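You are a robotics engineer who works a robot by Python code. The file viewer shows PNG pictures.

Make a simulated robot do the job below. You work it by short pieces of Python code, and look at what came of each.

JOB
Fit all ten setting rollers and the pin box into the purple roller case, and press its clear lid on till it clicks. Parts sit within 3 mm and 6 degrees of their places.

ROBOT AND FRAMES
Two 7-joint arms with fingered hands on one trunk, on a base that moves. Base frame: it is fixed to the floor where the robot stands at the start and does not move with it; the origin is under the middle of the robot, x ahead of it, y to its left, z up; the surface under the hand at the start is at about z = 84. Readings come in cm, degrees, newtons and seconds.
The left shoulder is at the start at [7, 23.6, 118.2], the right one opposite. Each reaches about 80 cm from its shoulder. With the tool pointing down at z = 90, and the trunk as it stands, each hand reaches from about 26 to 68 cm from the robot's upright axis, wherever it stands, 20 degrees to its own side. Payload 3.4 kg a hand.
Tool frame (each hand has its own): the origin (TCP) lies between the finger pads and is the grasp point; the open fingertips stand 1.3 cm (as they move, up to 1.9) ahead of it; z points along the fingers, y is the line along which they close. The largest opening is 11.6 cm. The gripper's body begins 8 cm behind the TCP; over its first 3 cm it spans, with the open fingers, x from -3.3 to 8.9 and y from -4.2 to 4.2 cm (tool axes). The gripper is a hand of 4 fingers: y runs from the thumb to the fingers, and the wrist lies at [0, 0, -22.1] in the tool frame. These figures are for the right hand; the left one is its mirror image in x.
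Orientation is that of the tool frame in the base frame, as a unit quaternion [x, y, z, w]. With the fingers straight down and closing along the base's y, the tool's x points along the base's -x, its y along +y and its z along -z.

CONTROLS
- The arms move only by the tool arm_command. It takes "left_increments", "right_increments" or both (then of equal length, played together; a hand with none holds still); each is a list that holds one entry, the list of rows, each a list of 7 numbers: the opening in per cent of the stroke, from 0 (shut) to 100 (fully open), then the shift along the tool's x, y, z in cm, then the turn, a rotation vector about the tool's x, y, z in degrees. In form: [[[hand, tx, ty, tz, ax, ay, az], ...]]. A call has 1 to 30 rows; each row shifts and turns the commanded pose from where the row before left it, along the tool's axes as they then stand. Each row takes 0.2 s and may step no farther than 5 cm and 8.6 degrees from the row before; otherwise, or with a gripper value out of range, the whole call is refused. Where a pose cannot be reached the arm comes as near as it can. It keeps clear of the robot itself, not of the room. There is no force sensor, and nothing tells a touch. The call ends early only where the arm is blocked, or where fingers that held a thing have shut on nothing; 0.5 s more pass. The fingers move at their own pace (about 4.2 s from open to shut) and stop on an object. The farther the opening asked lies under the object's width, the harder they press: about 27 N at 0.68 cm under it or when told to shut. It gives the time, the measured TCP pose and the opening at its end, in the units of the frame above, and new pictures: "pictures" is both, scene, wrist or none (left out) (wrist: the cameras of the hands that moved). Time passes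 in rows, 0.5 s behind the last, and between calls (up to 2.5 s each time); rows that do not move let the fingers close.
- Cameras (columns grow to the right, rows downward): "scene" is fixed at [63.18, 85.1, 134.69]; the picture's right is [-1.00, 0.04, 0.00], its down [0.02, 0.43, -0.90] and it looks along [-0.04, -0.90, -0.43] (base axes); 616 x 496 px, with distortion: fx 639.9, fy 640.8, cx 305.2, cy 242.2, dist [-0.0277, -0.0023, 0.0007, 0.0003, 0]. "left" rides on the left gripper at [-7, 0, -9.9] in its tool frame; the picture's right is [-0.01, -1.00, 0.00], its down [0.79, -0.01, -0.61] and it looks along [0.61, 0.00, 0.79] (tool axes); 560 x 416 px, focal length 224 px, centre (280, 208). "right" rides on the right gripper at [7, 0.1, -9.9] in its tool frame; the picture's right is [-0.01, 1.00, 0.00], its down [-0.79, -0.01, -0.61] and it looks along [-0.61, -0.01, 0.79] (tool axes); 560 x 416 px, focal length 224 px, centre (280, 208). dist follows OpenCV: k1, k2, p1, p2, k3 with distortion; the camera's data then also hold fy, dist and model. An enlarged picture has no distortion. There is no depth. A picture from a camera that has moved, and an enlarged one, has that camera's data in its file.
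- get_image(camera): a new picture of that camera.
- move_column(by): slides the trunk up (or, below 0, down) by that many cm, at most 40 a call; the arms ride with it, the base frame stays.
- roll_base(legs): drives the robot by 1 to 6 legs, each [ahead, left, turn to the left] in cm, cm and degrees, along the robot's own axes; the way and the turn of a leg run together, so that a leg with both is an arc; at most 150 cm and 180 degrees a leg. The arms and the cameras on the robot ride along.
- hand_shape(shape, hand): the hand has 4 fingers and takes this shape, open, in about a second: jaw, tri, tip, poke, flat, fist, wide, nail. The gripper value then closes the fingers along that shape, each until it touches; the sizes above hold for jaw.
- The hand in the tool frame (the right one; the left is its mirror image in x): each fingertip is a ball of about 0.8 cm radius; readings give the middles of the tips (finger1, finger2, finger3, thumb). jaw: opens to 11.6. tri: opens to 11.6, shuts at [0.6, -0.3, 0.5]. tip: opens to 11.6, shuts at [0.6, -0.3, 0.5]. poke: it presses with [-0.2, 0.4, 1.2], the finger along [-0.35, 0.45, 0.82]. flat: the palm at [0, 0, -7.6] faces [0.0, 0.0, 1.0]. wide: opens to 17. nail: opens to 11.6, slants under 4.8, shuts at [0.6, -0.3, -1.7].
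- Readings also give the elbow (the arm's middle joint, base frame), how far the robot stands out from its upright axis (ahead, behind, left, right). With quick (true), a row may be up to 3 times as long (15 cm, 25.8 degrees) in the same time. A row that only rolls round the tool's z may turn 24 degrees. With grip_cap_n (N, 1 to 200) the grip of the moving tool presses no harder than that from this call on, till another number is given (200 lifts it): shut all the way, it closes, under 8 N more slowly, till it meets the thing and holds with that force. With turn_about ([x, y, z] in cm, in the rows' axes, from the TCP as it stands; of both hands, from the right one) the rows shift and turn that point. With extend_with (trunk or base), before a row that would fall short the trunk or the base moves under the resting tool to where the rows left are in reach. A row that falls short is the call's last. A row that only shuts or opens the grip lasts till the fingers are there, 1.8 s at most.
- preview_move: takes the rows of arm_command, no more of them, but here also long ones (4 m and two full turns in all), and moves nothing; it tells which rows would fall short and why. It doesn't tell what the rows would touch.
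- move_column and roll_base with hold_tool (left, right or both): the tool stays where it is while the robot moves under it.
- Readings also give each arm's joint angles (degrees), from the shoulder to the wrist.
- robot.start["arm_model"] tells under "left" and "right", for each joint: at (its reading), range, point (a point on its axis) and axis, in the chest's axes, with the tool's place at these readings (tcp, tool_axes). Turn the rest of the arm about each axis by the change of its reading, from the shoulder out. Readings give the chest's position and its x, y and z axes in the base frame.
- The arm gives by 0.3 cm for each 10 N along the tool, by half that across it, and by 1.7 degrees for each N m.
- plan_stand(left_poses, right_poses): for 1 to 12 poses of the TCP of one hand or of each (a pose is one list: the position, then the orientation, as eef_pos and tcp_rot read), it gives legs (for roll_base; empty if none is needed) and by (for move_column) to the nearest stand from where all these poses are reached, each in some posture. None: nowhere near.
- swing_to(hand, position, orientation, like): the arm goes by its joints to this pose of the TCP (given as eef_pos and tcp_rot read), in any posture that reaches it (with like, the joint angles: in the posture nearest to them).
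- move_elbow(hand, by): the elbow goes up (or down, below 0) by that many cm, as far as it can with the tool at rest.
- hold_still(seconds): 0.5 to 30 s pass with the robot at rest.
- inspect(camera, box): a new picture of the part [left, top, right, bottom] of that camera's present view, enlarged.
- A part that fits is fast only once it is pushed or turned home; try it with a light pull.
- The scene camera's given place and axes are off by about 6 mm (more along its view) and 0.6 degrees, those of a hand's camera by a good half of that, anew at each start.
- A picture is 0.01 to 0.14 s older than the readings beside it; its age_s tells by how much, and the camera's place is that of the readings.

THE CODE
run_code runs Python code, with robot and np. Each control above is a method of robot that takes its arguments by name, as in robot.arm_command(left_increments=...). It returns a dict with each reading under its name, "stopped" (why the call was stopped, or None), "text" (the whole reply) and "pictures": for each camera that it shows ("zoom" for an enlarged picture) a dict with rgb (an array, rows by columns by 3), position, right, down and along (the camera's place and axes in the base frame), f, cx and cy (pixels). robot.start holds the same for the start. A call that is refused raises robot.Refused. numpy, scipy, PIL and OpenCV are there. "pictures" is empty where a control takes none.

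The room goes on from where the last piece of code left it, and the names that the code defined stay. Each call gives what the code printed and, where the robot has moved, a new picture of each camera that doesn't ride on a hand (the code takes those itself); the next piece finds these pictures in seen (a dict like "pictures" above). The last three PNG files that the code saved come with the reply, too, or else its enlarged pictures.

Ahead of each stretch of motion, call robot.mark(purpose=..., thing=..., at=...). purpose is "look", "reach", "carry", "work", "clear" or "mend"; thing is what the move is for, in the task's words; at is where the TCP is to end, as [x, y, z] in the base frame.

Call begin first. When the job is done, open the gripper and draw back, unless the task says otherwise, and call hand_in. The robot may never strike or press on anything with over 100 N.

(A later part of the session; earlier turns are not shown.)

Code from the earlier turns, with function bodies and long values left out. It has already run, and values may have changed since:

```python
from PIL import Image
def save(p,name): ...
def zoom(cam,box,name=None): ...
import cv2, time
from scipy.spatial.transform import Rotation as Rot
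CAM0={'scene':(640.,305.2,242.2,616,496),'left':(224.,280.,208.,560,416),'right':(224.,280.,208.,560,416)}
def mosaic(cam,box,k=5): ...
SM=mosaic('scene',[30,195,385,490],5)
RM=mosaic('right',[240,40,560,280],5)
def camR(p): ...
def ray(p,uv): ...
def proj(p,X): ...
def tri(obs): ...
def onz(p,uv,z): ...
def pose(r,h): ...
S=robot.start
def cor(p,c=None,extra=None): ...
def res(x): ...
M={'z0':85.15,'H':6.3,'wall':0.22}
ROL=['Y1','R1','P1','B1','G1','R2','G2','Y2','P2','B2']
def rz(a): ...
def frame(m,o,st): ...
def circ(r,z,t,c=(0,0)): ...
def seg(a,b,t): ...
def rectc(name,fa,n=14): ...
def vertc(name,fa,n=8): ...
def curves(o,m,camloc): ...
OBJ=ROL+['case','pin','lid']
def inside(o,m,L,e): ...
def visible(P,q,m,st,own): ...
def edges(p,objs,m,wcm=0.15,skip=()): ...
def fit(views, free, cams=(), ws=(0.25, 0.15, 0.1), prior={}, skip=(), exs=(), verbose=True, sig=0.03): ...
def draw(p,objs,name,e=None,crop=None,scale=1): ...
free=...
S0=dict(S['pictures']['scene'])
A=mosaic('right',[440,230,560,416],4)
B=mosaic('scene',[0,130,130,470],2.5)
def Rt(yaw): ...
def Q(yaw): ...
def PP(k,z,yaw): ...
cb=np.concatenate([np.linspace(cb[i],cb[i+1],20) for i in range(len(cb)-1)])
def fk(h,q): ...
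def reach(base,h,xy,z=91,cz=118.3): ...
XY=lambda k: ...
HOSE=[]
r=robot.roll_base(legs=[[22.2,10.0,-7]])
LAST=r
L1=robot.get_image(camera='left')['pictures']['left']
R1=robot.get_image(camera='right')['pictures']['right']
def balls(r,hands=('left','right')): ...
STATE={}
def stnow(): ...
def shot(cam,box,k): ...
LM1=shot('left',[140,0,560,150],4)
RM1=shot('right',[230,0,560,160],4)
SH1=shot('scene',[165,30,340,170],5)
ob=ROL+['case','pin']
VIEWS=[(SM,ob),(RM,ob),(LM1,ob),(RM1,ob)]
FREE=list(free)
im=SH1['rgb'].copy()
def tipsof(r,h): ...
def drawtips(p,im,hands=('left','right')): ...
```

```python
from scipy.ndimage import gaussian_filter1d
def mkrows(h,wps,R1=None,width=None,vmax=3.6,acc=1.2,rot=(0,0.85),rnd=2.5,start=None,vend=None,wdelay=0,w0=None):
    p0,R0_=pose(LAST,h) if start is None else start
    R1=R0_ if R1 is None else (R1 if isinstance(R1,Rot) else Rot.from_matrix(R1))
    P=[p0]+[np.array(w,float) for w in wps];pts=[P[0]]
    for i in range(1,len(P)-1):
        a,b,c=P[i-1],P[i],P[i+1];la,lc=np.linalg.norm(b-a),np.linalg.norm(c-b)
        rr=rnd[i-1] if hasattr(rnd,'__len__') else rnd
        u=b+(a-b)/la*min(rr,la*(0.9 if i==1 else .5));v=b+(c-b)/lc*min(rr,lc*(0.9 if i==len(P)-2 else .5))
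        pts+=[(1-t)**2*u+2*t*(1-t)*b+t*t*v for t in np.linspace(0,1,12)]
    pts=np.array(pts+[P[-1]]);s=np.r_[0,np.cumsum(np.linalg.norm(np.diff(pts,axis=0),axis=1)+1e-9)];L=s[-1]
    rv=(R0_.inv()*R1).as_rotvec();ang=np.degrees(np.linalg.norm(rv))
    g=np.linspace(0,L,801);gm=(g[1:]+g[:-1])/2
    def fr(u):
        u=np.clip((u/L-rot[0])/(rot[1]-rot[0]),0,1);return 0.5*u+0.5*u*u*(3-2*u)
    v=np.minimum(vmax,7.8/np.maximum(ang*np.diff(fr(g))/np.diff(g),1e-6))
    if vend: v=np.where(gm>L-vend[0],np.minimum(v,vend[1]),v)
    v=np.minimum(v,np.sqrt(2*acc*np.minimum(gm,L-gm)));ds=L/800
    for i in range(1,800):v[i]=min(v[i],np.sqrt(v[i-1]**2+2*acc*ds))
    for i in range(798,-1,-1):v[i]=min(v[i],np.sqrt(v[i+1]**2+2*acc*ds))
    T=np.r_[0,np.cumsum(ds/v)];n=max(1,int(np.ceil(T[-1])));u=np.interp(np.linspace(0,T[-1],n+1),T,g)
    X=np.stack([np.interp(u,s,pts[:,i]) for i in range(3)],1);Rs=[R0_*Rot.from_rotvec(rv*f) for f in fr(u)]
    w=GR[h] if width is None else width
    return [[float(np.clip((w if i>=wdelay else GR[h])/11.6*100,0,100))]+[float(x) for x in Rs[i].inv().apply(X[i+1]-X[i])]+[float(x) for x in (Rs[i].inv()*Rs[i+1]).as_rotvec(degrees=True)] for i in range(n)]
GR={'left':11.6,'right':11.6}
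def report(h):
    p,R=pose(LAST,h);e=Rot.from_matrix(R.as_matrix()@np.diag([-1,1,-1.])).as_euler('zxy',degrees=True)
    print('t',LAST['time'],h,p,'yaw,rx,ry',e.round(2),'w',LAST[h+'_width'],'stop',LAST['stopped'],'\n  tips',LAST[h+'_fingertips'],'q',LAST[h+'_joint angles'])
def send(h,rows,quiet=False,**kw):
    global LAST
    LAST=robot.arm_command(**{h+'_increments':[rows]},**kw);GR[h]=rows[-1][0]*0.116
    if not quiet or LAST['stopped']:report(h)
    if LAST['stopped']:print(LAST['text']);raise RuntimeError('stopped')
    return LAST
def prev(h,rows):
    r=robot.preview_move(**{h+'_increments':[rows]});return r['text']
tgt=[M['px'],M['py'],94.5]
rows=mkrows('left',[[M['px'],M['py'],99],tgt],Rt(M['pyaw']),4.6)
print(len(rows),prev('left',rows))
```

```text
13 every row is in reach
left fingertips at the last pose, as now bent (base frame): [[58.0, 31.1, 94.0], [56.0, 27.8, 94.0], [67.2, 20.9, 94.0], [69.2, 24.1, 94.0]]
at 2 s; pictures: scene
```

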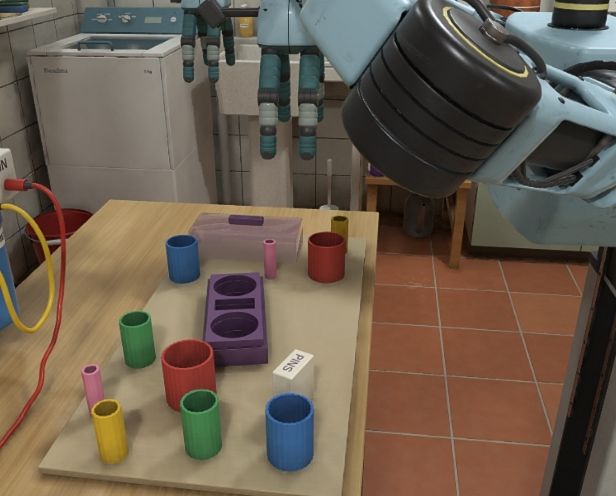

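```python
robot.mark(purpose='reach',thing='pin box',at=[M['px'],M['py'],90.7])
send('left',rows)
LM2=shot('left',[0,0,560,300],3)
E=fit([(LM2,ob)],[],exs=(LM2,),ws=(0.4,0.25,0.15))
VIEWS.append((LM2,ob));EXL=[RM,LM1,RM1,LM2]
E=fit(VIEWS,FREE,cams=('scene','right','left'),exs=EXL,ws=(0.2,0.1))
Image.fromarray(drawtips(LM2,draw(LM2,OBJ,None),['left'])).resize((1120,600)).save('a.png')
```

```text
t 5.8 left [62.78 25.99 94.34] yaw,rx,ry [58.41 -0.1  -0.06] w 4.64 stop None 
  tips [[-1.9, 3.15, 0.52], [1.93, 3.09, 0.49], [1.92, -3.12, 0.45], [-1.9, -3.05, 0.5]] q [96.7, 66.6, -100.4, 129.1, -91.0, 84.8, 37.6]

ex [-0.069  0.023 -0.047  0.045  0.132  0.072]
n,medabs [(376, 0.014)]
z0=85.34(0.07) H=6.20(0.01) wall=0.32(0.00) rR=2.99(0.00) rB=2.48(0.00) rG=1.98(0.00) rY=1.48(0.00) rP=0.98(0.00) Y1x=54.18(0.05) Y1y=-13.75(0.07) R1x=56.93(0.04) R1y=-5.62(0.06) P1x=65.99(0.04) P1y=-5.24(0.06) B1x=79.91(0.05) B1y=-5.93(0.07) G1x=82.71(0.05) G1y=16.49(0.06) R2x=75.08(0.05) R2y=24.23(0.05) G2x=72.74(0.05) G2y=32.66(0.05) Y2x=82.22(0.06) Y2y=33.43(0.06) P2x=85.60(0.06) P2y=26.81(0.06) B2x=63.35(0.04) B2y=34.11(0.05) cx=70.69(0.04) cy=8.89(0.06) cyaw=3.25(0.08) cw=3.68(0.01) cl=8.90(0.01) ch=3.52(0.01) cW=4.19(0.01) cL=9.41(0.01) cH=2.56(0.02) wr=3.17(0.01) wd=5.21(0.01) sw=2.76(0.01) sl=1.46(0.01) px=62.81(0.04) py=26.11(0.05) pyaw=58.27(0.17) pa=2.58(0.01) pb=1.27(0.01) ph=5.86(0.02)
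scene [-0.212 -0.419 -0.84  -0.284 -0.29   0.069] [0.1   0.049 0.097 0.017 0.065 0.035]
right [ 0.151 -0.099 -0.165  0.465  0.033  0.107] [0.076 0.057 0.053 0.063 0.073 0.077]
left [-0.089 -0.281  0.475  0.009  0.314 -0.225] [0.049 0.048 0.056 0.07  0.077 0.081]
ex [ 0.003  0.024  0.004  0.013 -0.01   0.064]
ex [-0.005 -0.006  0.009 -0.04   0.021 -0.001]
ex [-0.008 -0.021 -0.003  0.004  0.057 -0.07 ]
ex [-0.005  0.007 -0.017  0.03   0.017  0.039]
n,medabs [(2192, 0.011), (1513, 0.011), (1188, 0.012), (1121, 0.012), (374, 0.012)]
at 6 s; pictures: scene, a.png
```

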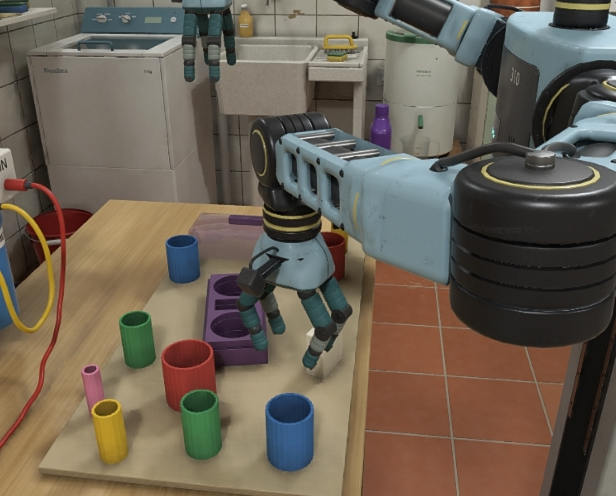

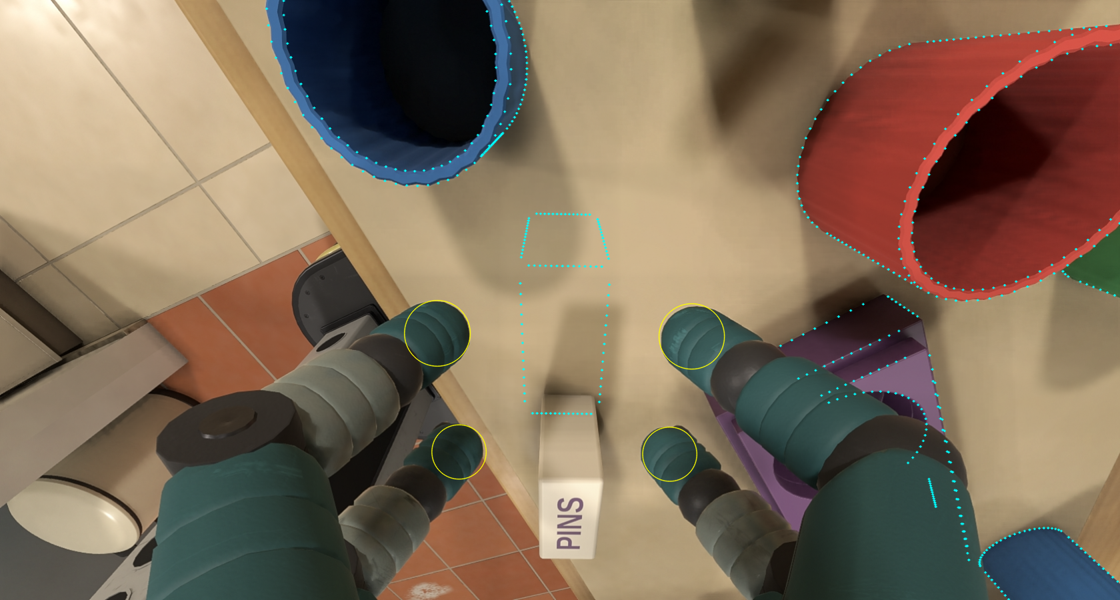

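```python
s=1680/1120
cs=np.array([onz(cor(LM2),(u*s,v*s),M['z0']+M['ph']) for u,v in[(539,480),(603,480),(594,558),(540,558)]]);print(cs,cs.mean(0))
OLDPIN=(M['px'],M['py'],M['pyaw'])
M['px'],M['py']=cs.mean(0)[:2]
ob=ROL+['case']
VIEWS=[(p,ob) for p,_ in VIEWS];FREE=[k for k in FREE if k not in'px py pyaw pa pb ph'.split()]
def balls(r,hands=('left','right')):
    out=[]
    for h in hands:
        p,R=pose(r,h)
        for i,t in enumerate(np.array(r[h+'_fingertips'])):
            sx=[1,-1,-1,1][i]*(1 if h=='right' else -1); sy=[1,1,-1,-1][i]
            b=np.array([1.9*sx,2.4*sy,-9.]); a=abs(t[1])
            k=np.array([(t[0]+b[0])/2,sy*np.interp(a,[0.8,3.1,5,6.6],[3.4,4.7,5.0,4.3]),-5.0])
            for u in np.linspace(0,1,10): out.append((p+R.apply(t+(k-t)*u+[0,sy*(0.5 if a<6 else 0)*np.sin(u*np.pi),0]),0.98+0.5*u))
            for u in np.linspace(0,1,5): out.append((p+R.apply(k+(b-k)*u),1.6))
        for z in(-11,-14,-18,-22):out.append((p+R.apply([0,0,z]),4.5))
        out.append((p+R.apply([7.5*(1 if h=='right' else -1),0,-12.3]),2.3))
        w=p+R.apply([0,0,-22.1]);e=np.array(r[h+'_elbow'])
        for u in np.linspace(0,1,10):out.append((w+(e-w)*u,4.5+2.5*u))
    return out
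LM2['balls']=balls(LAST,['left'])
SM2=shot('scene',[60,195,385,490],3)
E=fit([(LM2,['pin']),(SM2,['pin'])],['px','py','pyaw'],ws=(0.4,0.2,0.1))
print(OLDPIN)
_=draw(SM2,OBJ,'a.png');_=draw(LM2,OBJ,'b.png',crop=(550,400,1150,900))
```

```text
[[59.014 21.524 91.202]
 [61.173 20.219 91.202]
 [58.457 15.899 91.202]
 [56.319 17.198 91.202]] [58.741 18.71  91.202]
px=58.74(0.01) py=18.73(0.01) pyaw=58.03(0.36)
n,medabs [(99, 0.012), (50, 0.061)]
(np.float64(62.81403259548728), np.float64(26.113025559664095), np.float64(58.27280985440691))
at 6 s; pictures: a.png, b.png
```

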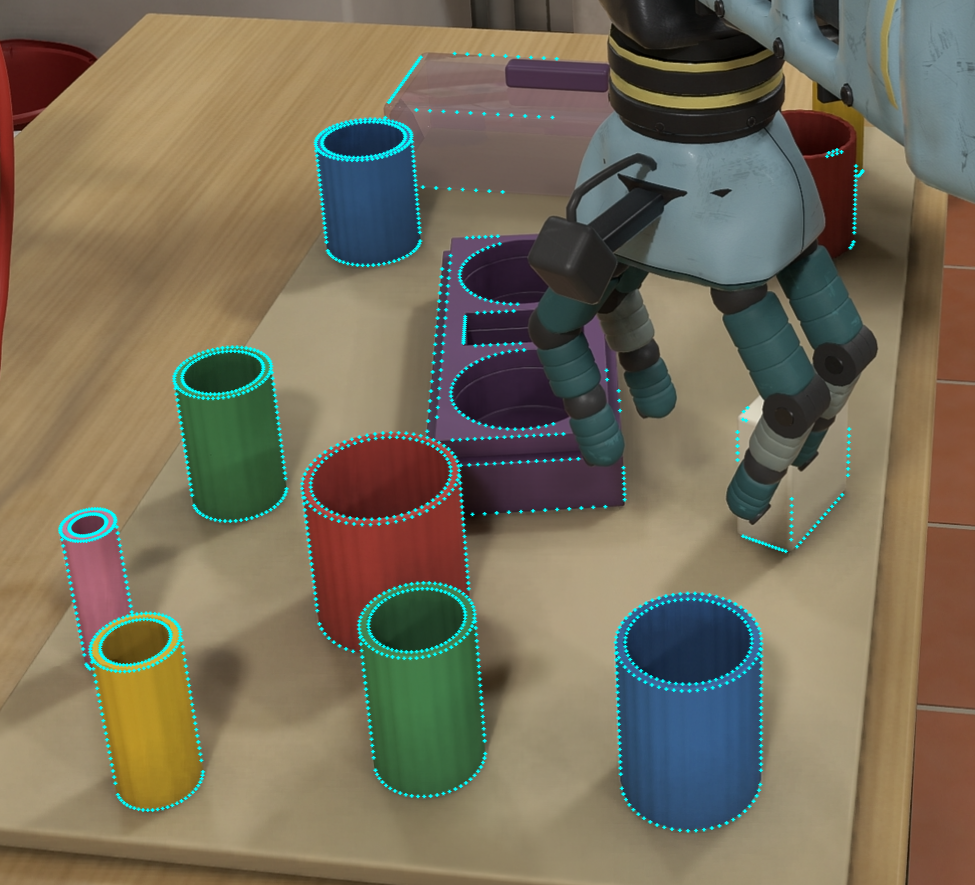

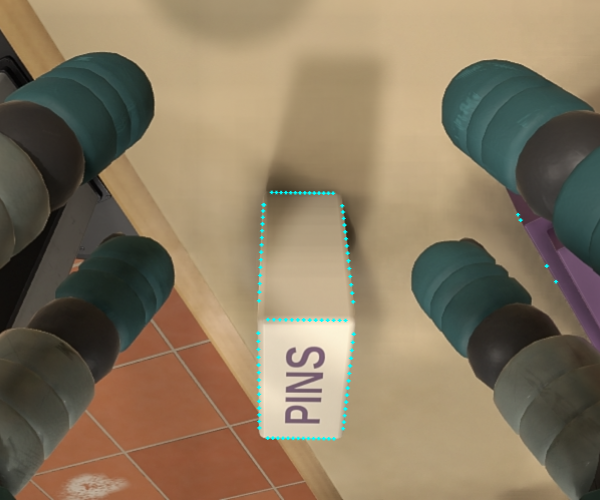

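```python
def boxof(cam,pts,pad=10):
    p=dict(S0) if cam=='scene' else dict(robot.get_image(camera=cam)['pictures'][cam],cam=cam)
    uv=proj(cor(p),np.array(pts));W,H=CAM0[cam][3:]
    return [int(max(0,uv[:,0].min()-pad)),int(max(0,uv[:,1].min()-pad)),int(min(W,uv[:,0].max()+pad)),int(min(H,uv[:,1].max()+pad))]
def objpts(objs):
    st=stnow();out=[]
    for o in objs:
        c,R=frame(M,o,st)
        for nm,fn,t in curves(o,M,np.array([50,0,0])): out.append(c+fn(M,t)@R.T)
        if o in ROL: out.append(c+circ(M['r'+o[0]],0,np.linspace(0,6.28,12))@R.T)
    return np.concatenate(out)
def look(cam,objs,k,pad=10): return shot(cam,boxof(cam,objpts(objs),pad),k)
def sheet(ims,name,h=450):
    Image.fromarray(np.concatenate([cv2.resize(i,(int(i.shape[1]*h/i.shape[0]),h),interpolation=cv2.INTER_AREA) for i in ims],1)).save(name)
tgt=[M['px'],M['py'],90.4]
robot.mark(purpose='reach',thing='pin box',at=tgt)
send('left',mkrows('left',[[M['px'],M['py'],93.2],tgt],Rt(58.15),4.6,rnd=2.2,acc=0.9))
a=look('left',['pin'],3,60)
E=fit([(a,['pin'])],['px','py','pyaw'],ws=(0.3,0.15,0.1))
sheet([drawtips(a,draw(a,['pin'],None),['left'])],'a.png')
```

```text
t 7.6 left [58.62 18.79 90.53] yaw,rx,ry [57.9   0.21 -0.15] w 4.64 stop None 
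  tips [[-1.9, 3.15, 0.52], [1.93, 3.09, 0.49], [1.92, -3.12, 0.45], [-1.9, -3.05, 0.5]] q [92.2, 51.8, -103.7, 132.0, -97.5, 80.4, 55.4]
px=58.81(0.01) py=18.80(0.01) pyaw=57.85(0.37)
n,medabs [(97, 0.012)]
at 8 s; pictures: scene, a.png
```

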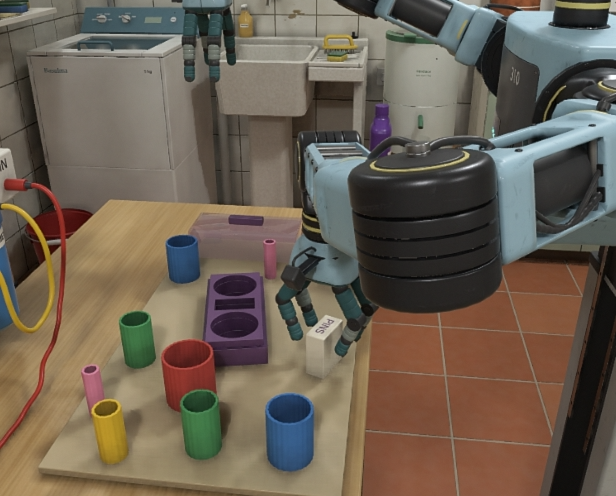

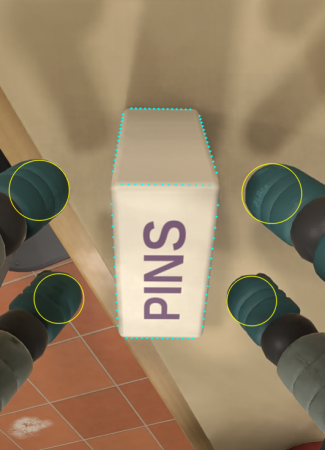

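```python
CMD={h:pose(LAST,h) for h in('left','right')}
LOG=[]
def send(h,rows,quiet=False,**kw):
    global LAST
    LAST=robot.arm_command(**{h+'_increments':[rows]},**kw);GR[h]=rows[-1][0]*0.116
    p,R=CMD[h]
    for r in rows: p=p+R.apply(r[1:4]);R=R*Rot.from_rotvec(r[4:],degrees=True)
    CMD[h]=(p,R);pm,Rm=pose(LAST,h);LOG.append((h,p,pm-p,(Rm*R.inv()).as_rotvec(degrees=True)))
    if not quiet or LAST['stopped']:report(h);print('  read-cmd',LOG[-1][2],LOG[-1][3])
    if LAST['stopped']:print(LAST['text']);raise RuntimeError('stopped')
    return LAST
def grip(h,w,n=1,**kw): return send(h,[[w/11.6*100,0,0,0,0,0,0]]*n,**kw)
def attach(o,h):
    c,R=frame(M,o,stnow());p,Rq=pose(LAST,h);Ru=Rq.as_matrix()@np.diag([-1,1,-1.]);hh={'pin':M['ph'],'lid':M['lh']}.get(o,M['H'])
    t=Ru.T@(c+R[:,2]*hh-p);Rr=Ru.T@R
    M.update({o+'_x':t[0],o+'_y':t[1],o+'_z':t[2],o+'_a':0.,o+'_b':0.,o+'_c':np.degrees(np.arctan2(Rr[1,0],Rr[0,0])) if o in('pin','lid') else 0.});STATE[o]=h
def heldkeys(o): return [o+'_'+k for k in ('xyzabc' if o in('pin','lid') else 'xyzab')]
grip('left',0,grip_cap_n=10)
attach('pin','left');print([round(M[k],2) for k in heldkeys('pin')])
a=look('left',['pin'],3,60)
E=fit([(a,['pin'])],heldkeys('pin'),ws=(0.3,0.15,0.1),prior={'pin_z':(M['pin_z'],0.08)})
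sheet([drawtips(a,draw(a,['pin'],None),['left'])],'a.png')
```

```text
t 9.2 left [58.62 18.8  90.52] yaw,rx,ry [57.9   0.11 -0.2 ] w 2.34 stop None 
  tips [[-1.91, 1.74, 0.38], [1.85, 1.76, 0.5], [1.88, -1.94, 0.54], [-1.88, -1.95, 0.46]] q [92.1, 51.9, -103.7, 132.0, -97.5, 80.4, 55.4]
  read-cmd [ 0.    0.01 -0.01] [-0.1   -0.055 -0.   ]
[np.float64(0.11), np.float64(-0.16), np.float64(0.68), 0.0, 0.0, np.float64(-0.04)]
pin_x=0.06(0.02) pin_y=0.01(0.01) pin_z=0.70(0.03) pin_a=-0.35(0.39) pin_b=-0.68(0.22) pin_c=-0.42(0.48)
n,medabs [(97, 0.006)]
at 9 s; pictures: scene, a.png
```

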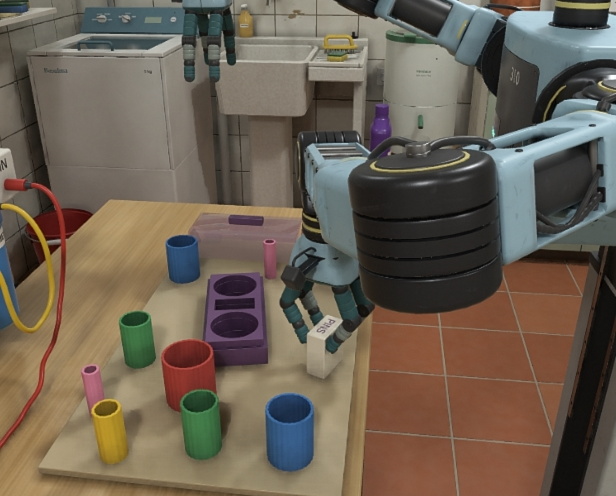

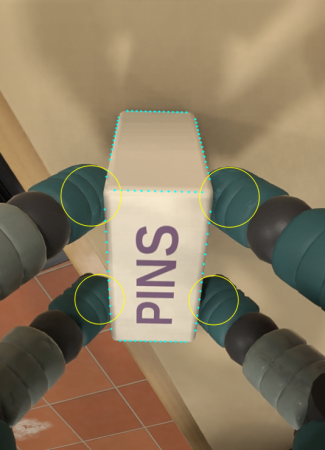

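```python
def tcp_for(o,bottom,Rtool):
    c,R=frame(M,o,{o:(np.zeros(3),Rtool)});return np.array(bottom)-c
Rg=Rt(M['cyaw'])
tgt=tcp_for('pin',[M['cx'],M['cy'],M['z0']+M['ch']+0.7],Rg)
p0=pose(LAST,'left')[0]
robot.mark(purpose='carry',thing='pin box',at=[M['cx'],M['cy'],91.0])
send('left',mkrows('left',[[p0[0],p0[1],97],[tgt[0],tgt[1],97.5],tgt],Rg,rot=(0.1,0.88),rnd=3,acc=0.9))
a=look('left',['pin','case'],3,10);b=look('right',['pin','case'],5,6);c=look('scene',['pin','case'],5,10)
E=fit([(a,['case']),(b,['case']),(c,['case'])],[],exs=(a,b),ws=(0.3,0.15))
E=fit([(a,['pin'])],heldkeys('pin'),ws=(0.2,0.1),prior={'pin_z':(M['pin_z'],0.08)})
sheet([draw(x,['pin','case'],None) for x in(a,b,c)],'a.png')
```

```text
t 12.3 left [70.57  8.78 94.72] yaw,rx,ry [3.44 0.34 0.24] w 2.34 stop None 
  tips [[-1.91, 1.74, 0.38], [1.85, 1.76, 0.5], [1.88, -1.94, 0.54], [-1.88, -1.95, 0.46]] q [93.6, 25.9, -96.4, 94.2, -87.2, 85.2, -11.7]
  read-cmd [ 0.008 -0.114  0.025] [0.237 0.183 0.184]

ex [-0.02   0.04  -0.028  0.091  0.036 -0.008]
ex [ 0.012  0.008  0.014  0.079 -0.06  -0.021]
n,medabs [(182, 0.012), (216, 0.013), (248, 0.015)]
pin_x=-0.08(0.02) pin_y=-0.03(0.01) pin_z=0.72(0.03) pin_a=-0.22(0.43) pin_b=0.37(0.22) pin_c=-0.65(0.50)
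n,medabs [(93, 0.008)]
at 12 s; pictures: scene, a.png
```

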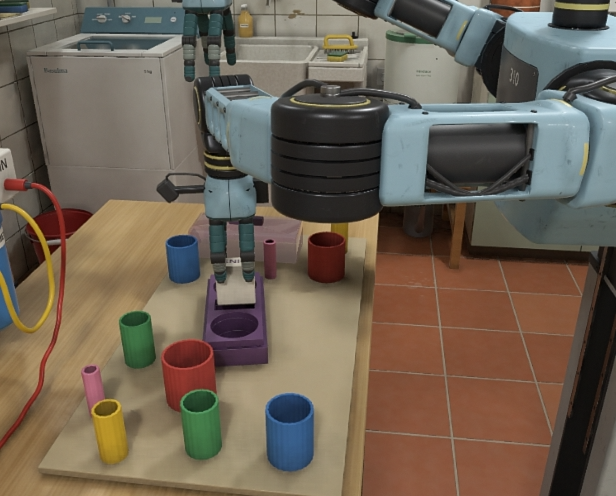

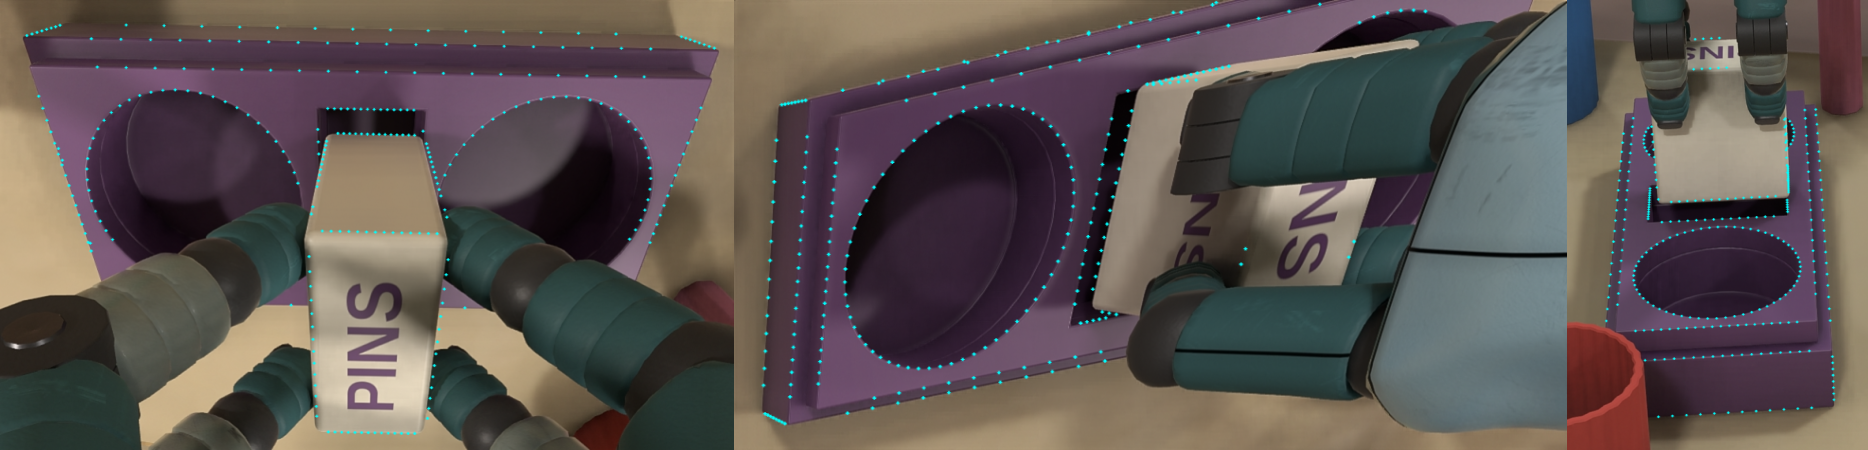

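```python
_frame=frame
def frame(m,o,st):
    s=st.get(o)
    return _frame(m,o,{o:tuple(s)}) if isinstance(s,list) else _frame(m,o,st)
def lineup(o,pics,refs,extra_free=(),ws=(0.25,0.12,0.08),verbose=True,zs=0.15):
    for p in pics: p['st'][o]=list(p['st'][o])
    fit([(p,[o]+refs) for p in pics],heldkeys(o)+list(extra_free),exs=[p for p in pics if p['cam']!='scene'],ws=ws,prior={o+'_z':(M[o+'_z'],zs)},verbose=verbose)
    c,R=frame(M,o,pics[0]['st']);print(o,'bottom',c,'lean(x,y) deg',np.degrees(R[:2,2]),'yaw',round(np.degrees(np.arctan2(R[1,0],R[0,0])),2))
    return c,R
cb,Rb=lineup('pin',[a,b,c],['case']);print(M['cx'],M['cy'],M['cyaw'])
```

```text
pin_x=-0.12(0.02) pin_y=0.03(0.02) pin_z=0.67(0.01) pin_a=-0.09(0.25) pin_b=0.33(0.19) pin_c=-0.69(0.29)
ex [-0.024  0.044 -0.032  0.083  0.028 -0.008]
ex [ 0.012  0.009  0.011  0.076 -0.065  0.005]
n,medabs [(281, 0.011), (246, 0.011), (310, 0.012)]
pin bottom [70.392  8.819 89.53 ] lean(x,y) deg [ 0.559 -0.232] yaw 2.75
70.68622337699043 8.892880384524938 3.252151383015845
at 12 s; pictures: none, as the robot has not moved
```

```python
def rows_from(h,poses,w=None):
    p,R=pose(LAST,h);out=[];w=GR[h] if w is None else w
    for p1,R1 in poses:
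        out.append([float(w/11.6*100)]+[float(x) for x in R.inv().apply(p1-p)]+[float(x) for x in (R.inv()*R1).as_rotvec(degrees=True)]);p,R=p1,R1
    return out
def insert_rows(h,c,R,xy,zb,yaw=None,step=0.9,gain=1.0):
    p,Rq=pose(LAST,h)
    dR=Rot.from_rotvec(np.cross(R[:,2],[0,0,1])*gain)
    if yaw is not None: dR=Rot.from_euler('z',yaw-np.degrees(np.arctan2(R[1,0],R[0,0])),degrees=True)*dR
    off=dR.apply(p-c);R1=dR*Rq
    z1=c[2]-0.15;z2=c[2]-0.5;n=max(1,int(np.ceil((z2-zb-0.3)/step)))
    zs=[z1]+list(np.linspace(z2,zb+0.3,n+1))+[zb]
    return rows_from(h,[(np.array([xy[0],xy[1],z])+off,R1) for z in zs])
ZF=M['z0']+M['fl']
send('left',insert_rows('left',cb,Rb,(M['cx'],M['cy']),ZF+0.02,M['cyaw']))
a=look('left',['pin','case'],3,10);b=look('right',['pin','case'],5,6);c=look('scene',['pin','case'],5,10)
cb,Rb=lineup('pin',[a,b,c],['case'])
sheet([draw(x,['pin','case'],None) for x in(a,c)],'a.png')
```

```text
t 14.4 left [70.72  8.96 90.95] yaw,rx,ry [ 3.78 -0.22 -0.24] w 2.34 stop None 
  tips [[-1.91, 1.74, 0.38], [1.85, 1.76, 0.5], [1.88, -1.94, 0.54], [-1.88, -1.95, 0.46]] q [90.1, 25.7, -98.5, 93.1, -90.7, 81.2, -11.8]
  read-cmd [-0.098 -0.014 -0.025] [-0.091  0.265  0.03 ]
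pin_x=0.10(0.04) pin_y=-0.07(0.02) pin_z=0.75(0.02) pin_a=-0.59(0.75) pin_b=-0.27(0.71) pin_c=-0.31(0.53)
ex [ 0.009  0.042  0.092  0.062  0.055 -0.073]
ex [ 0.011  0.012  0.01   0.08  -0.057 -0.019]
n,medabs [(216, 0.015), (188, 0.011), (229, 0.012)]
pin bottom [70.873  8.816 85.837] lean(x,y) deg [-0.546  0.792] yaw 3.48
at 14 s; pictures: scene, a.png
```

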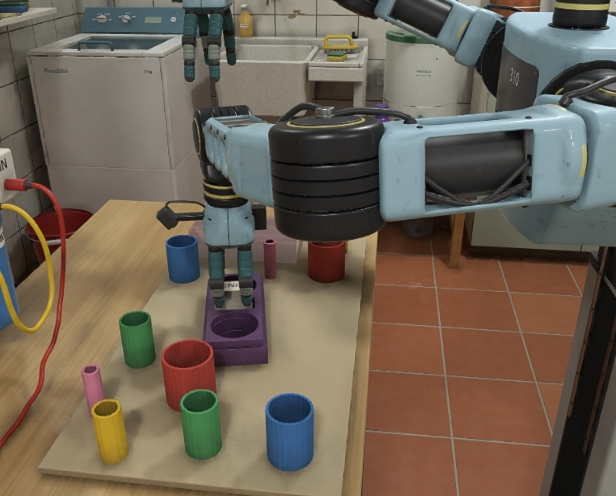

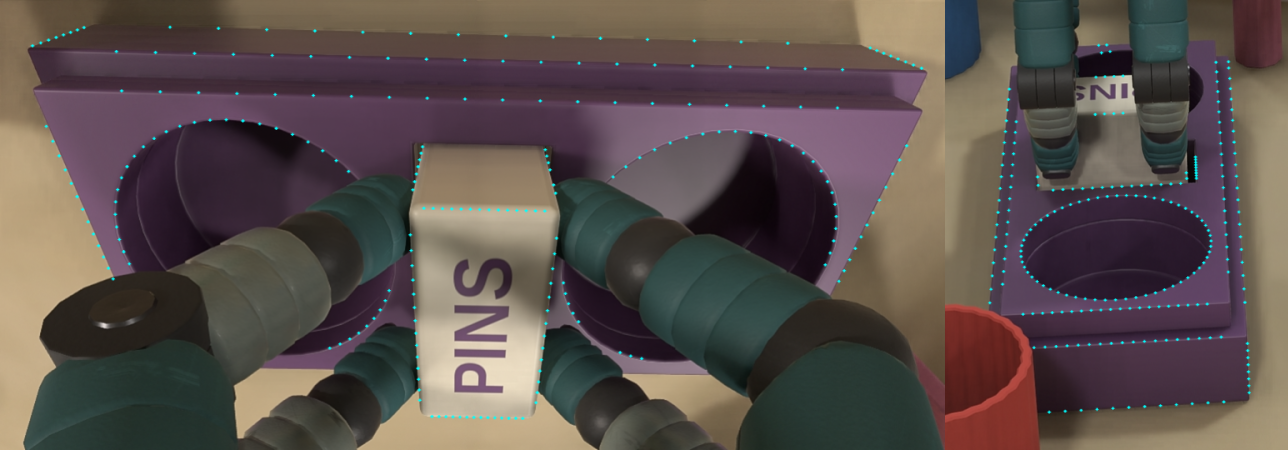

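```python
R1['cam']='right'
cbh=np.array([(78,137),(120,163),(148,220),(156,300),(150,400),(140,500),(105,590),(95,640),(50,720),(0,790)],float)
cbh=np.concatenate([np.linspace(cbh[i],cbh[i+1],20) for i in range(len(cbh)-1)])
for uv in[(558,175),(530,172),(500,171),(470,176),(458,192)]:
    r=[tri([(cor(R1),uv),(cor(B),u)]) for u in cbh];i=np.argmin([x[1] for x in r]);print(uv,cbh[i],r[i])
def detach(o):
    c,R=frame(M,o,stnow());c=c+R[:,2]*3
    if o=='pin':M.update(pX=c[0],pY=c[1],pYaw=np.degrees(np.arctan2(R[1,0],R[0,0])))
    else:M.update({o+'X':c[0],o+'Y':c[1]})
    STATE[o]='in'
p0=pose(LAST,'left')[0]
robot.mark(purpose='clear',thing='pin box',at=[p0[0],p0[1],95])
detach('pin');grip('left',4.0)
YAW=93.25
def graspxy(o,h,yaw=YAW):
    off=Rt(yaw)@np.array([(1.9 if h=='right' else -1.9) if o[0]=='P' else 0,0,0]);return np.array(XY(o))-off[:2]
g=graspxy('P2','left')
rows=mkrows('left',[[p0[0],p0[1],97.5],[*g,97.5],[*g,94]],Rt(YAW),4.0,rot=(0.12,0.92),rnd=3.5,acc=0.9)
print(prev('left',rows))
```

```text
(558, 175) [142.632 473.684] (array([88.846, 24.77 , 96.939]), np.float64(0.0006599229741886427))
(530, 172) [119.737 552.105] (array([90.479, 24.996, 92.943]), np.float64(0.002250826090561835))
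(500, 171) [ 15.789 767.895] (array([95.435, 28.934, 84.057]), np.float64(0.0005219561472241974))
(470, 176) [104.474 592.632] (array([93.77 , 20.25 , 87.236]), np.float64(0.006304294852710202))
(458, 192) [148.947 410.526] (array([92.538, 13.64 , 93.713]), np.float64(0.014333219450140478))
t 15.4 left [70.77  8.89 90.95] yaw,rx,ry [ 3.9  -0.22 -0.24] w 4.03 stop None 
  tips [[-1.85, 2.78, 0.46], [1.95, 2.87, 0.54], [1.91, -2.76, 0.48], [-1.89, -2.74, 0.43]] q [90.0, 25.8, -98.6, 93.2, -90.8, 81.1, -11.8]
  read-cmd [-0.048 -0.084 -0.025] [-0.092  0.266  0.145]
every row is in reach
left fingertips at the last pose, as now bent (base frame): [[82.8, 26.7, 93.6], [83.0, 23.0, 93.6], [88.6, 23.3, 93.6], [88.4, 27.1, 93.7]]
at 15 s; pictures: scene
```

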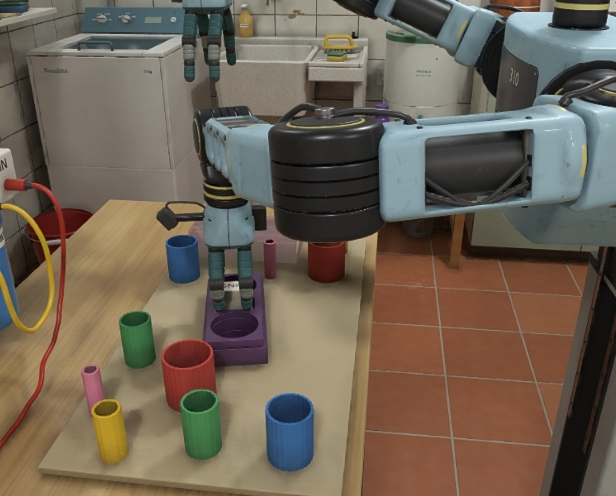

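```python
robot.mark(purpose='reach',thing='pink setting roller',at=[*g,90.8])
send('left',rows)
def precheck(o,h,others=(),name='a.png',use=('scene',)):
    a=look(h,[o]+list(others),3,50);pics=[a]+[look(c,[o]+list(others),4,12) for c in use]
    old=np.array(XY(o))
    fit([(p,[o]+list(others)) for p in pics],[o+'x',o+'y'],exs=[p for p in pics if p['cam']!='scene'],ws=(0.35,0.15,0.1))
    print('moved',np.array(XY(o))-old)
    sheet([drawtips(p,draw(p,[o]+list(others),None),[h]) for p in pics],name,400);return pics
pics=precheck('P2','left',['G1','Y2'])
b=look('right',['pin','case'],5,6)
fit([(b,['pin','case'])],['pX','pY','pYaw','fl'],exs=[b]);M['fl']=0.45
sheet([draw(b,['pin','case'],None)],'b.png',350)
```

```text
t 20.0 left [85.71 24.96 94.04] yaw,rx,ry [93.4  0.   0. ] w 4.03 stop None 
  tips [[-1.85, 2.78, 0.46], [1.95, 2.87, 0.54], [1.91, -2.76, 0.48], [-1.89, -2.74, 0.43]] q [92.1, 31.5, -97.6, 59.4, -85.2, 85.1, 38.0]
  read-cmd [-0.067  0.005 -0.079] [-0.092  0.265  0.298]
P2x=85.61(0.01) P2y=26.81(0.01)
ex [ 0.02   0.026  0.028 -0.03  -0.027 -0.006]
n,medabs [(383, 0.015), (445, 0.012)]
moved [ 0.013 -0.004]
pX=70.81(0.01) pY=8.78(0.08) pYaw=2.65(0.48) fl=0.70(0.12)
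ex [ 0.003  0.025 -0.013  0.002 -0.016  0.047]
n,medabs [(359, 0.017)]
at 20 s; pictures: scene, a.png, b.png
```

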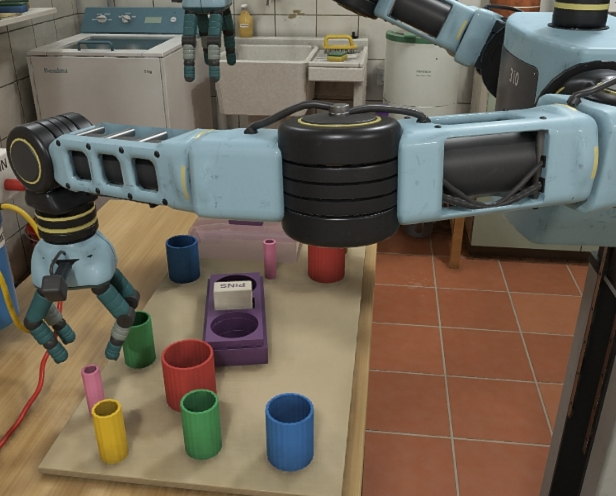

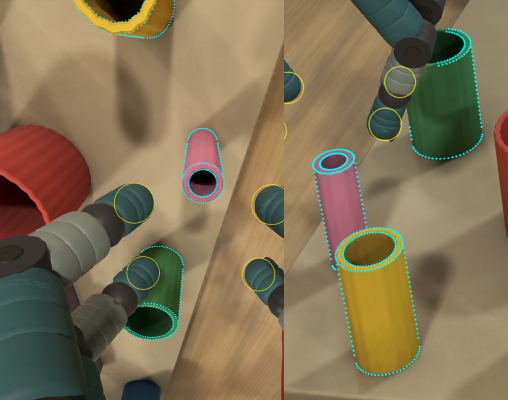

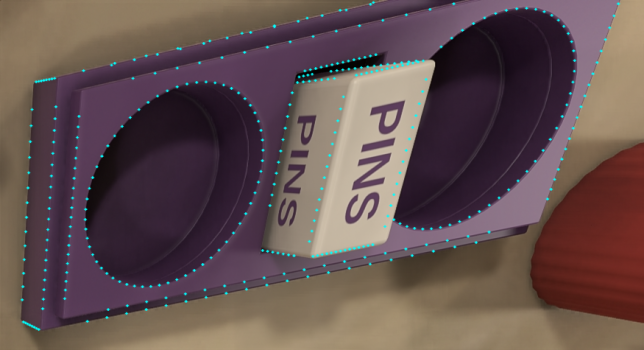

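```python
def graspxy(o,h,yaw=YAW):
    off=Rt(yaw)@np.array([(-1.9 if h=='right' else 1.9) if o[0]=='P' else 0,0,0]);return np.array(XY(o))-off[:2]
g=graspxy('P2','left');ZG=90.7
robot.mark(purpose='reach',thing='pink setting roller',at=[*g,ZG])
send('left',mkrows('left',[[*g,93.2],[*g,ZG]],Rt(YAW),3.4,rnd=1.2,acc=0.8))
pics=precheck('P2','left',['Y2'])
p,R=pose(LAST,'left');print(R.inv().apply(np.array([*XY('P2'),90.2])-p-pics[0]['ex'][:3]))
```

```text
t 21.6 left [85.53 28.77 90.84] yaw,rx,ry [92.92 -0.15 -0.33] w 3.29 stop None 
  tips [[-1.79, 2.53, 0.43], [1.86, 2.47, 0.54], [1.91, -2.49, 0.41], [-1.96, -2.52, 0.46]] q [89.0, 36.2, -98.3, 60.9, -86.5, 81.4, 34.4]
  read-cmd [-0.072  0.064  0.055] [-0.245 -0.062 -0.036]
P2x=85.60(0.01) P2y=26.81(0.01)
ex [ 0.047 -0.129  0.064 -0.15  -0.041  0.05 ]
n,medabs [(370, 0.011), (331, 0.013)]
moved [-0.005  0.003]
[1.827 0.071 0.709]
at 22 s; pictures: scene, a.png
```

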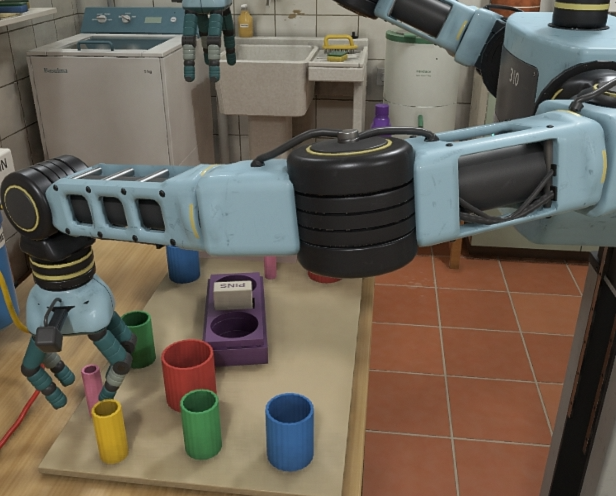

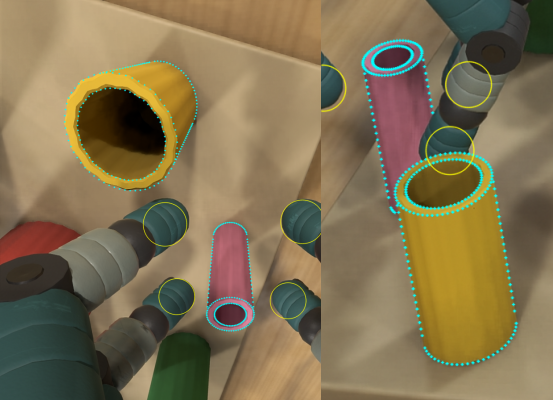

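```python
grip('left',1.3,grip_cap_n=8)
attach('P2','left');print([round(M[k],2) for k in heldkeys('P2')])
a=look('left',['P2','Y2'],4,30);c=look('scene',['P2','Y2'],5,20)
cb,Rb=lineup('P2',[a,c],['Y2'])
sheet([drawtips(x,draw(x,['P2','Y2'],None),['left']) for x in(a,c)],'a.png',600)
```

```text
t 22.9 left [85.48 28.81 90.82] yaw,rx,ry [92.92 -0.15 -0.33] w 1.62 stop None 
  tips [[-1.92, 0.49, 0.01], [1.87, 1.44, 0.31], [1.86, -1.52, 0.37], [-1.92, -1.1, 0.18]] q [89.0, 36.4, -98.3, 61.2, -86.6, 81.3, 34.4]
  read-cmd [-0.122  0.104  0.035] [-0.245 -0.062 -0.036]
[np.float64(-2.01), np.float64(-0.03), np.float64(0.71), 0.0, 0.0]
P2_x=-1.98(0.04) P2_y=-0.13(0.01) P2_z=0.81(0.03) P2_a=0.59(0.26) P2_b=-0.42(0.42)
ex [ 0.038 -0.12   0.055 -0.151 -0.036  0.032]
n,medabs [(319, 0.011), (287, 0.012)]
P2 bottom [85.68  26.871 85.431] lean(x,y) deg [ 0.283 -0.232] yaw 92.92
at 23 s; pictures: scene, a.png
```

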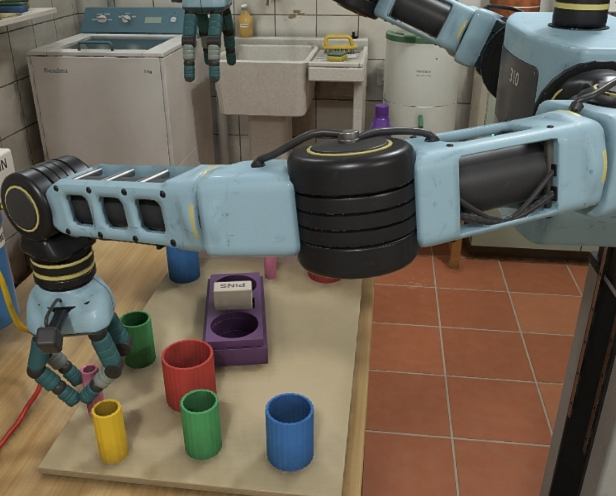

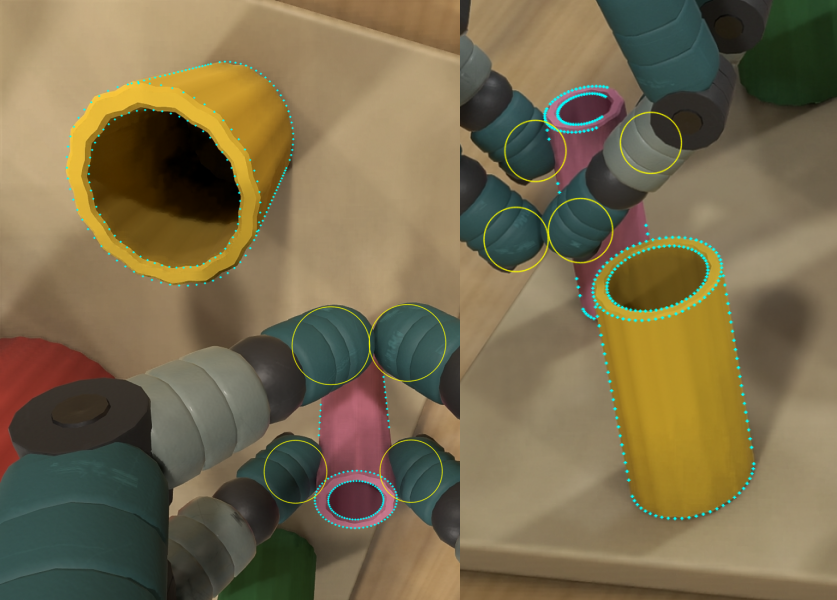

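```python
def well(s):
    c,R=frame(M,'case',{});return (c+R@[0,s*M['wd'],0])[:2]
NAME={'P':'pink','Y':'yellow','G':'green','B':'blue','R':'red'}
def carry(o,h,xy,zb,yaw=YAW,ztop=101.5,rnd=3.5):
    Rg=Rt(yaw);tgt=tcp_for(o,[xy[0],xy[1],zb],Rg);p0=pose(LAST,h)[0]
    robot.mark(purpose='carry',thing=NAME[o[0]]+' setting roller',at=[tgt[0],tgt[1],tgt[2]-zb+ZF])
    rows=mkrows(h,[[p0[0],p0[1],ztop],[tgt[0],tgt[1],ztop],tgt],Rg,rot=(0.15,0.85),rnd=rnd,acc=0.8,vmax=3.4)
    t=prev(h,rows)
    if not t.startswith('every row'): print(t);raise RuntimeError
    send(h,rows)
carry('P2','left',well(1),ZF+0.7)
def hoverpics(o,h,refs,other=True):
    pics=[look(h,[o]+refs,3,10),look('scene',[o]+refs,5,10)]
    if other:pics.append(look('right' if h=='left' else 'left',[o]+refs,5,6))
    return pics
pics=hoverpics('P2','left',['case'])
cb,Rb=lineup('P2',pics,['case']);print(well(1))
sheet([draw(x,['P2','case','pin'],None) for x in pics],'a.png',450)
```

```text
t 26.6 left [70.28 15.86 91.76] yaw,rx,ry [93.4   0.32  0.17] w 1.62 stop None 
  tips [[-1.92, 0.49, 0.01], [1.87, 1.44, 0.31], [1.86, -1.52, 0.37], [-1.92, -1.1, 0.18]] q [94.9, 38.6, -102.6, 103.0, -88.5, 80.1, 74.3]
  read-cmd [-0.062 -0.038 -0.049] [0.074 0.108 0.117]
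P2_x=-1.87(0.01) P2_y=-0.06(0.01) P2_z=0.78(0.01) P2_a=0.83(0.15) P2_b=-0.55(0.43)
ex [ 0.012 -0.049  0.033 -0.056 -0.002 -0.011]
ex [ 0.003  0.008 -0.002  0.012 -0.032  0.098]
n,medabs [(271, 0.01), (277, 0.01), (398, 0.015)]
P2 bottom [70.341 14.082 86.332] lean(x,y) deg [ 1.028 -0.821] yaw 93.4
[70.391 14.093]
at 27 s; pictures: scene, a.png
```

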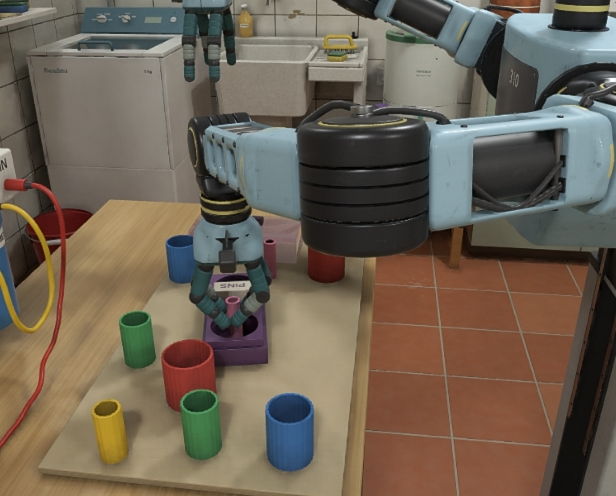

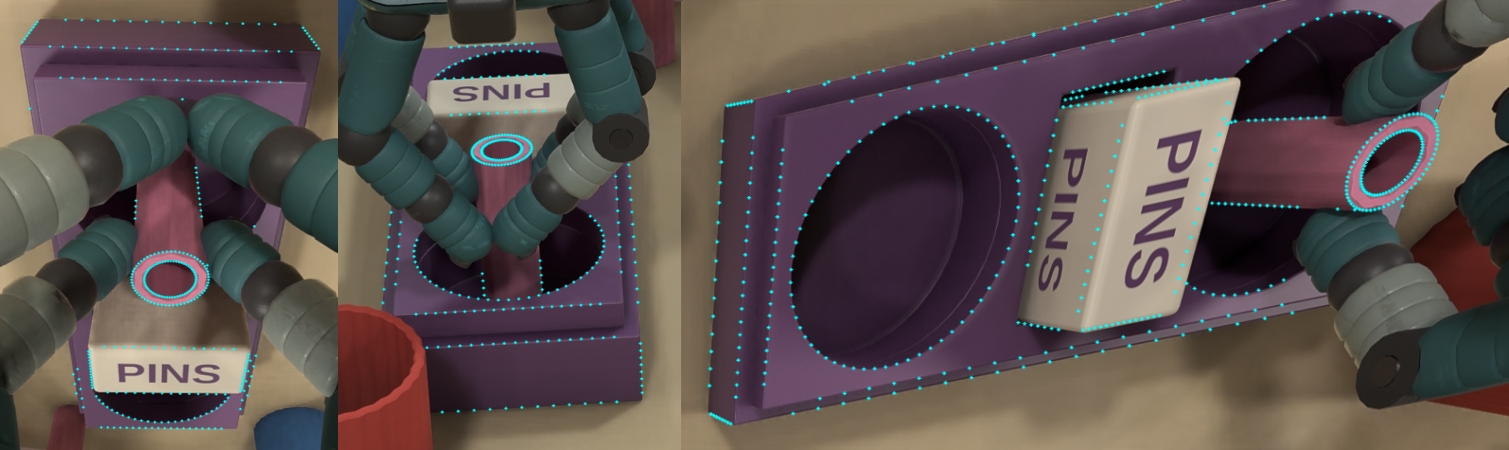

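```python
fit([(p,['pin']) for p in pics],['pX','pY','pYaw','fl'],ws=(0.15,0.1));M['fl']=0.45
def setdown_rows(h,c,R,xy,zb,gain=0.8):
    p,Rq=pose(LAST,h);dR=Rot.from_rotvec(np.cross(R[:,2],[0,0,1])*gain);off=dR.apply(p-c)
    return rows_from(h,[(np.array([xy[0],xy[1],z])+off,dR*Rq) for z in np.linspace(c[2],zb,4)[1:]])
send('left',setdown_rows('left',cb,Rb,well(1),ZF-0.03))
pics=hoverpics('P2','left',['case'])
cb,Rb=lineup('P2',pics,['case']);print(well(1))
```

```text
pX=70.83(0.01) pY=8.93(0.01) pYaw=3.36(0.40) fl=0.52(0.01)
n,medabs [(56, 0.013), (23, 0.016), (81, 0.017)]
t 27.5 left [70.19 15.92 91.32] yaw,rx,ry [93.4  -0.39 -0.42] w 1.62 stop None 
  tips [[-1.92, 0.49, 0.01], [1.87, 1.44, 0.31], [1.86, -1.52, 0.37], [-1.92, -1.1, 0.18]] q [94.4, 39.5, -102.9, 104.0, -89.6, 78.8, 74.6]
  read-cmd [-0.125 -0.051  0.108] [0.02  0.342 0.114]
P2_x=-1.84(0.01) P2_y=-0.09(0.01) P2_z=0.71(0.01) P2_a=0.81(0.16) P2_b=-0.51(0.44)
ex [-0.011 -0.075 -0.03   0.012  0.031 -0.008]
ex [ 0.002  0.012 -0.005  0.019 -0.03   0.094]
n,medabs [(257, 0.012), (246, 0.011), (398, 0.014)]
P2 bottom [70.334 14.105 85.848] lean(x,y) deg [ 0.424 -0.069] yaw 93.4
[70.391 14.093]
at 27 s; pictures: scene, 206_zoom.png, 207_zoom.png, 208_zoom.png
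```

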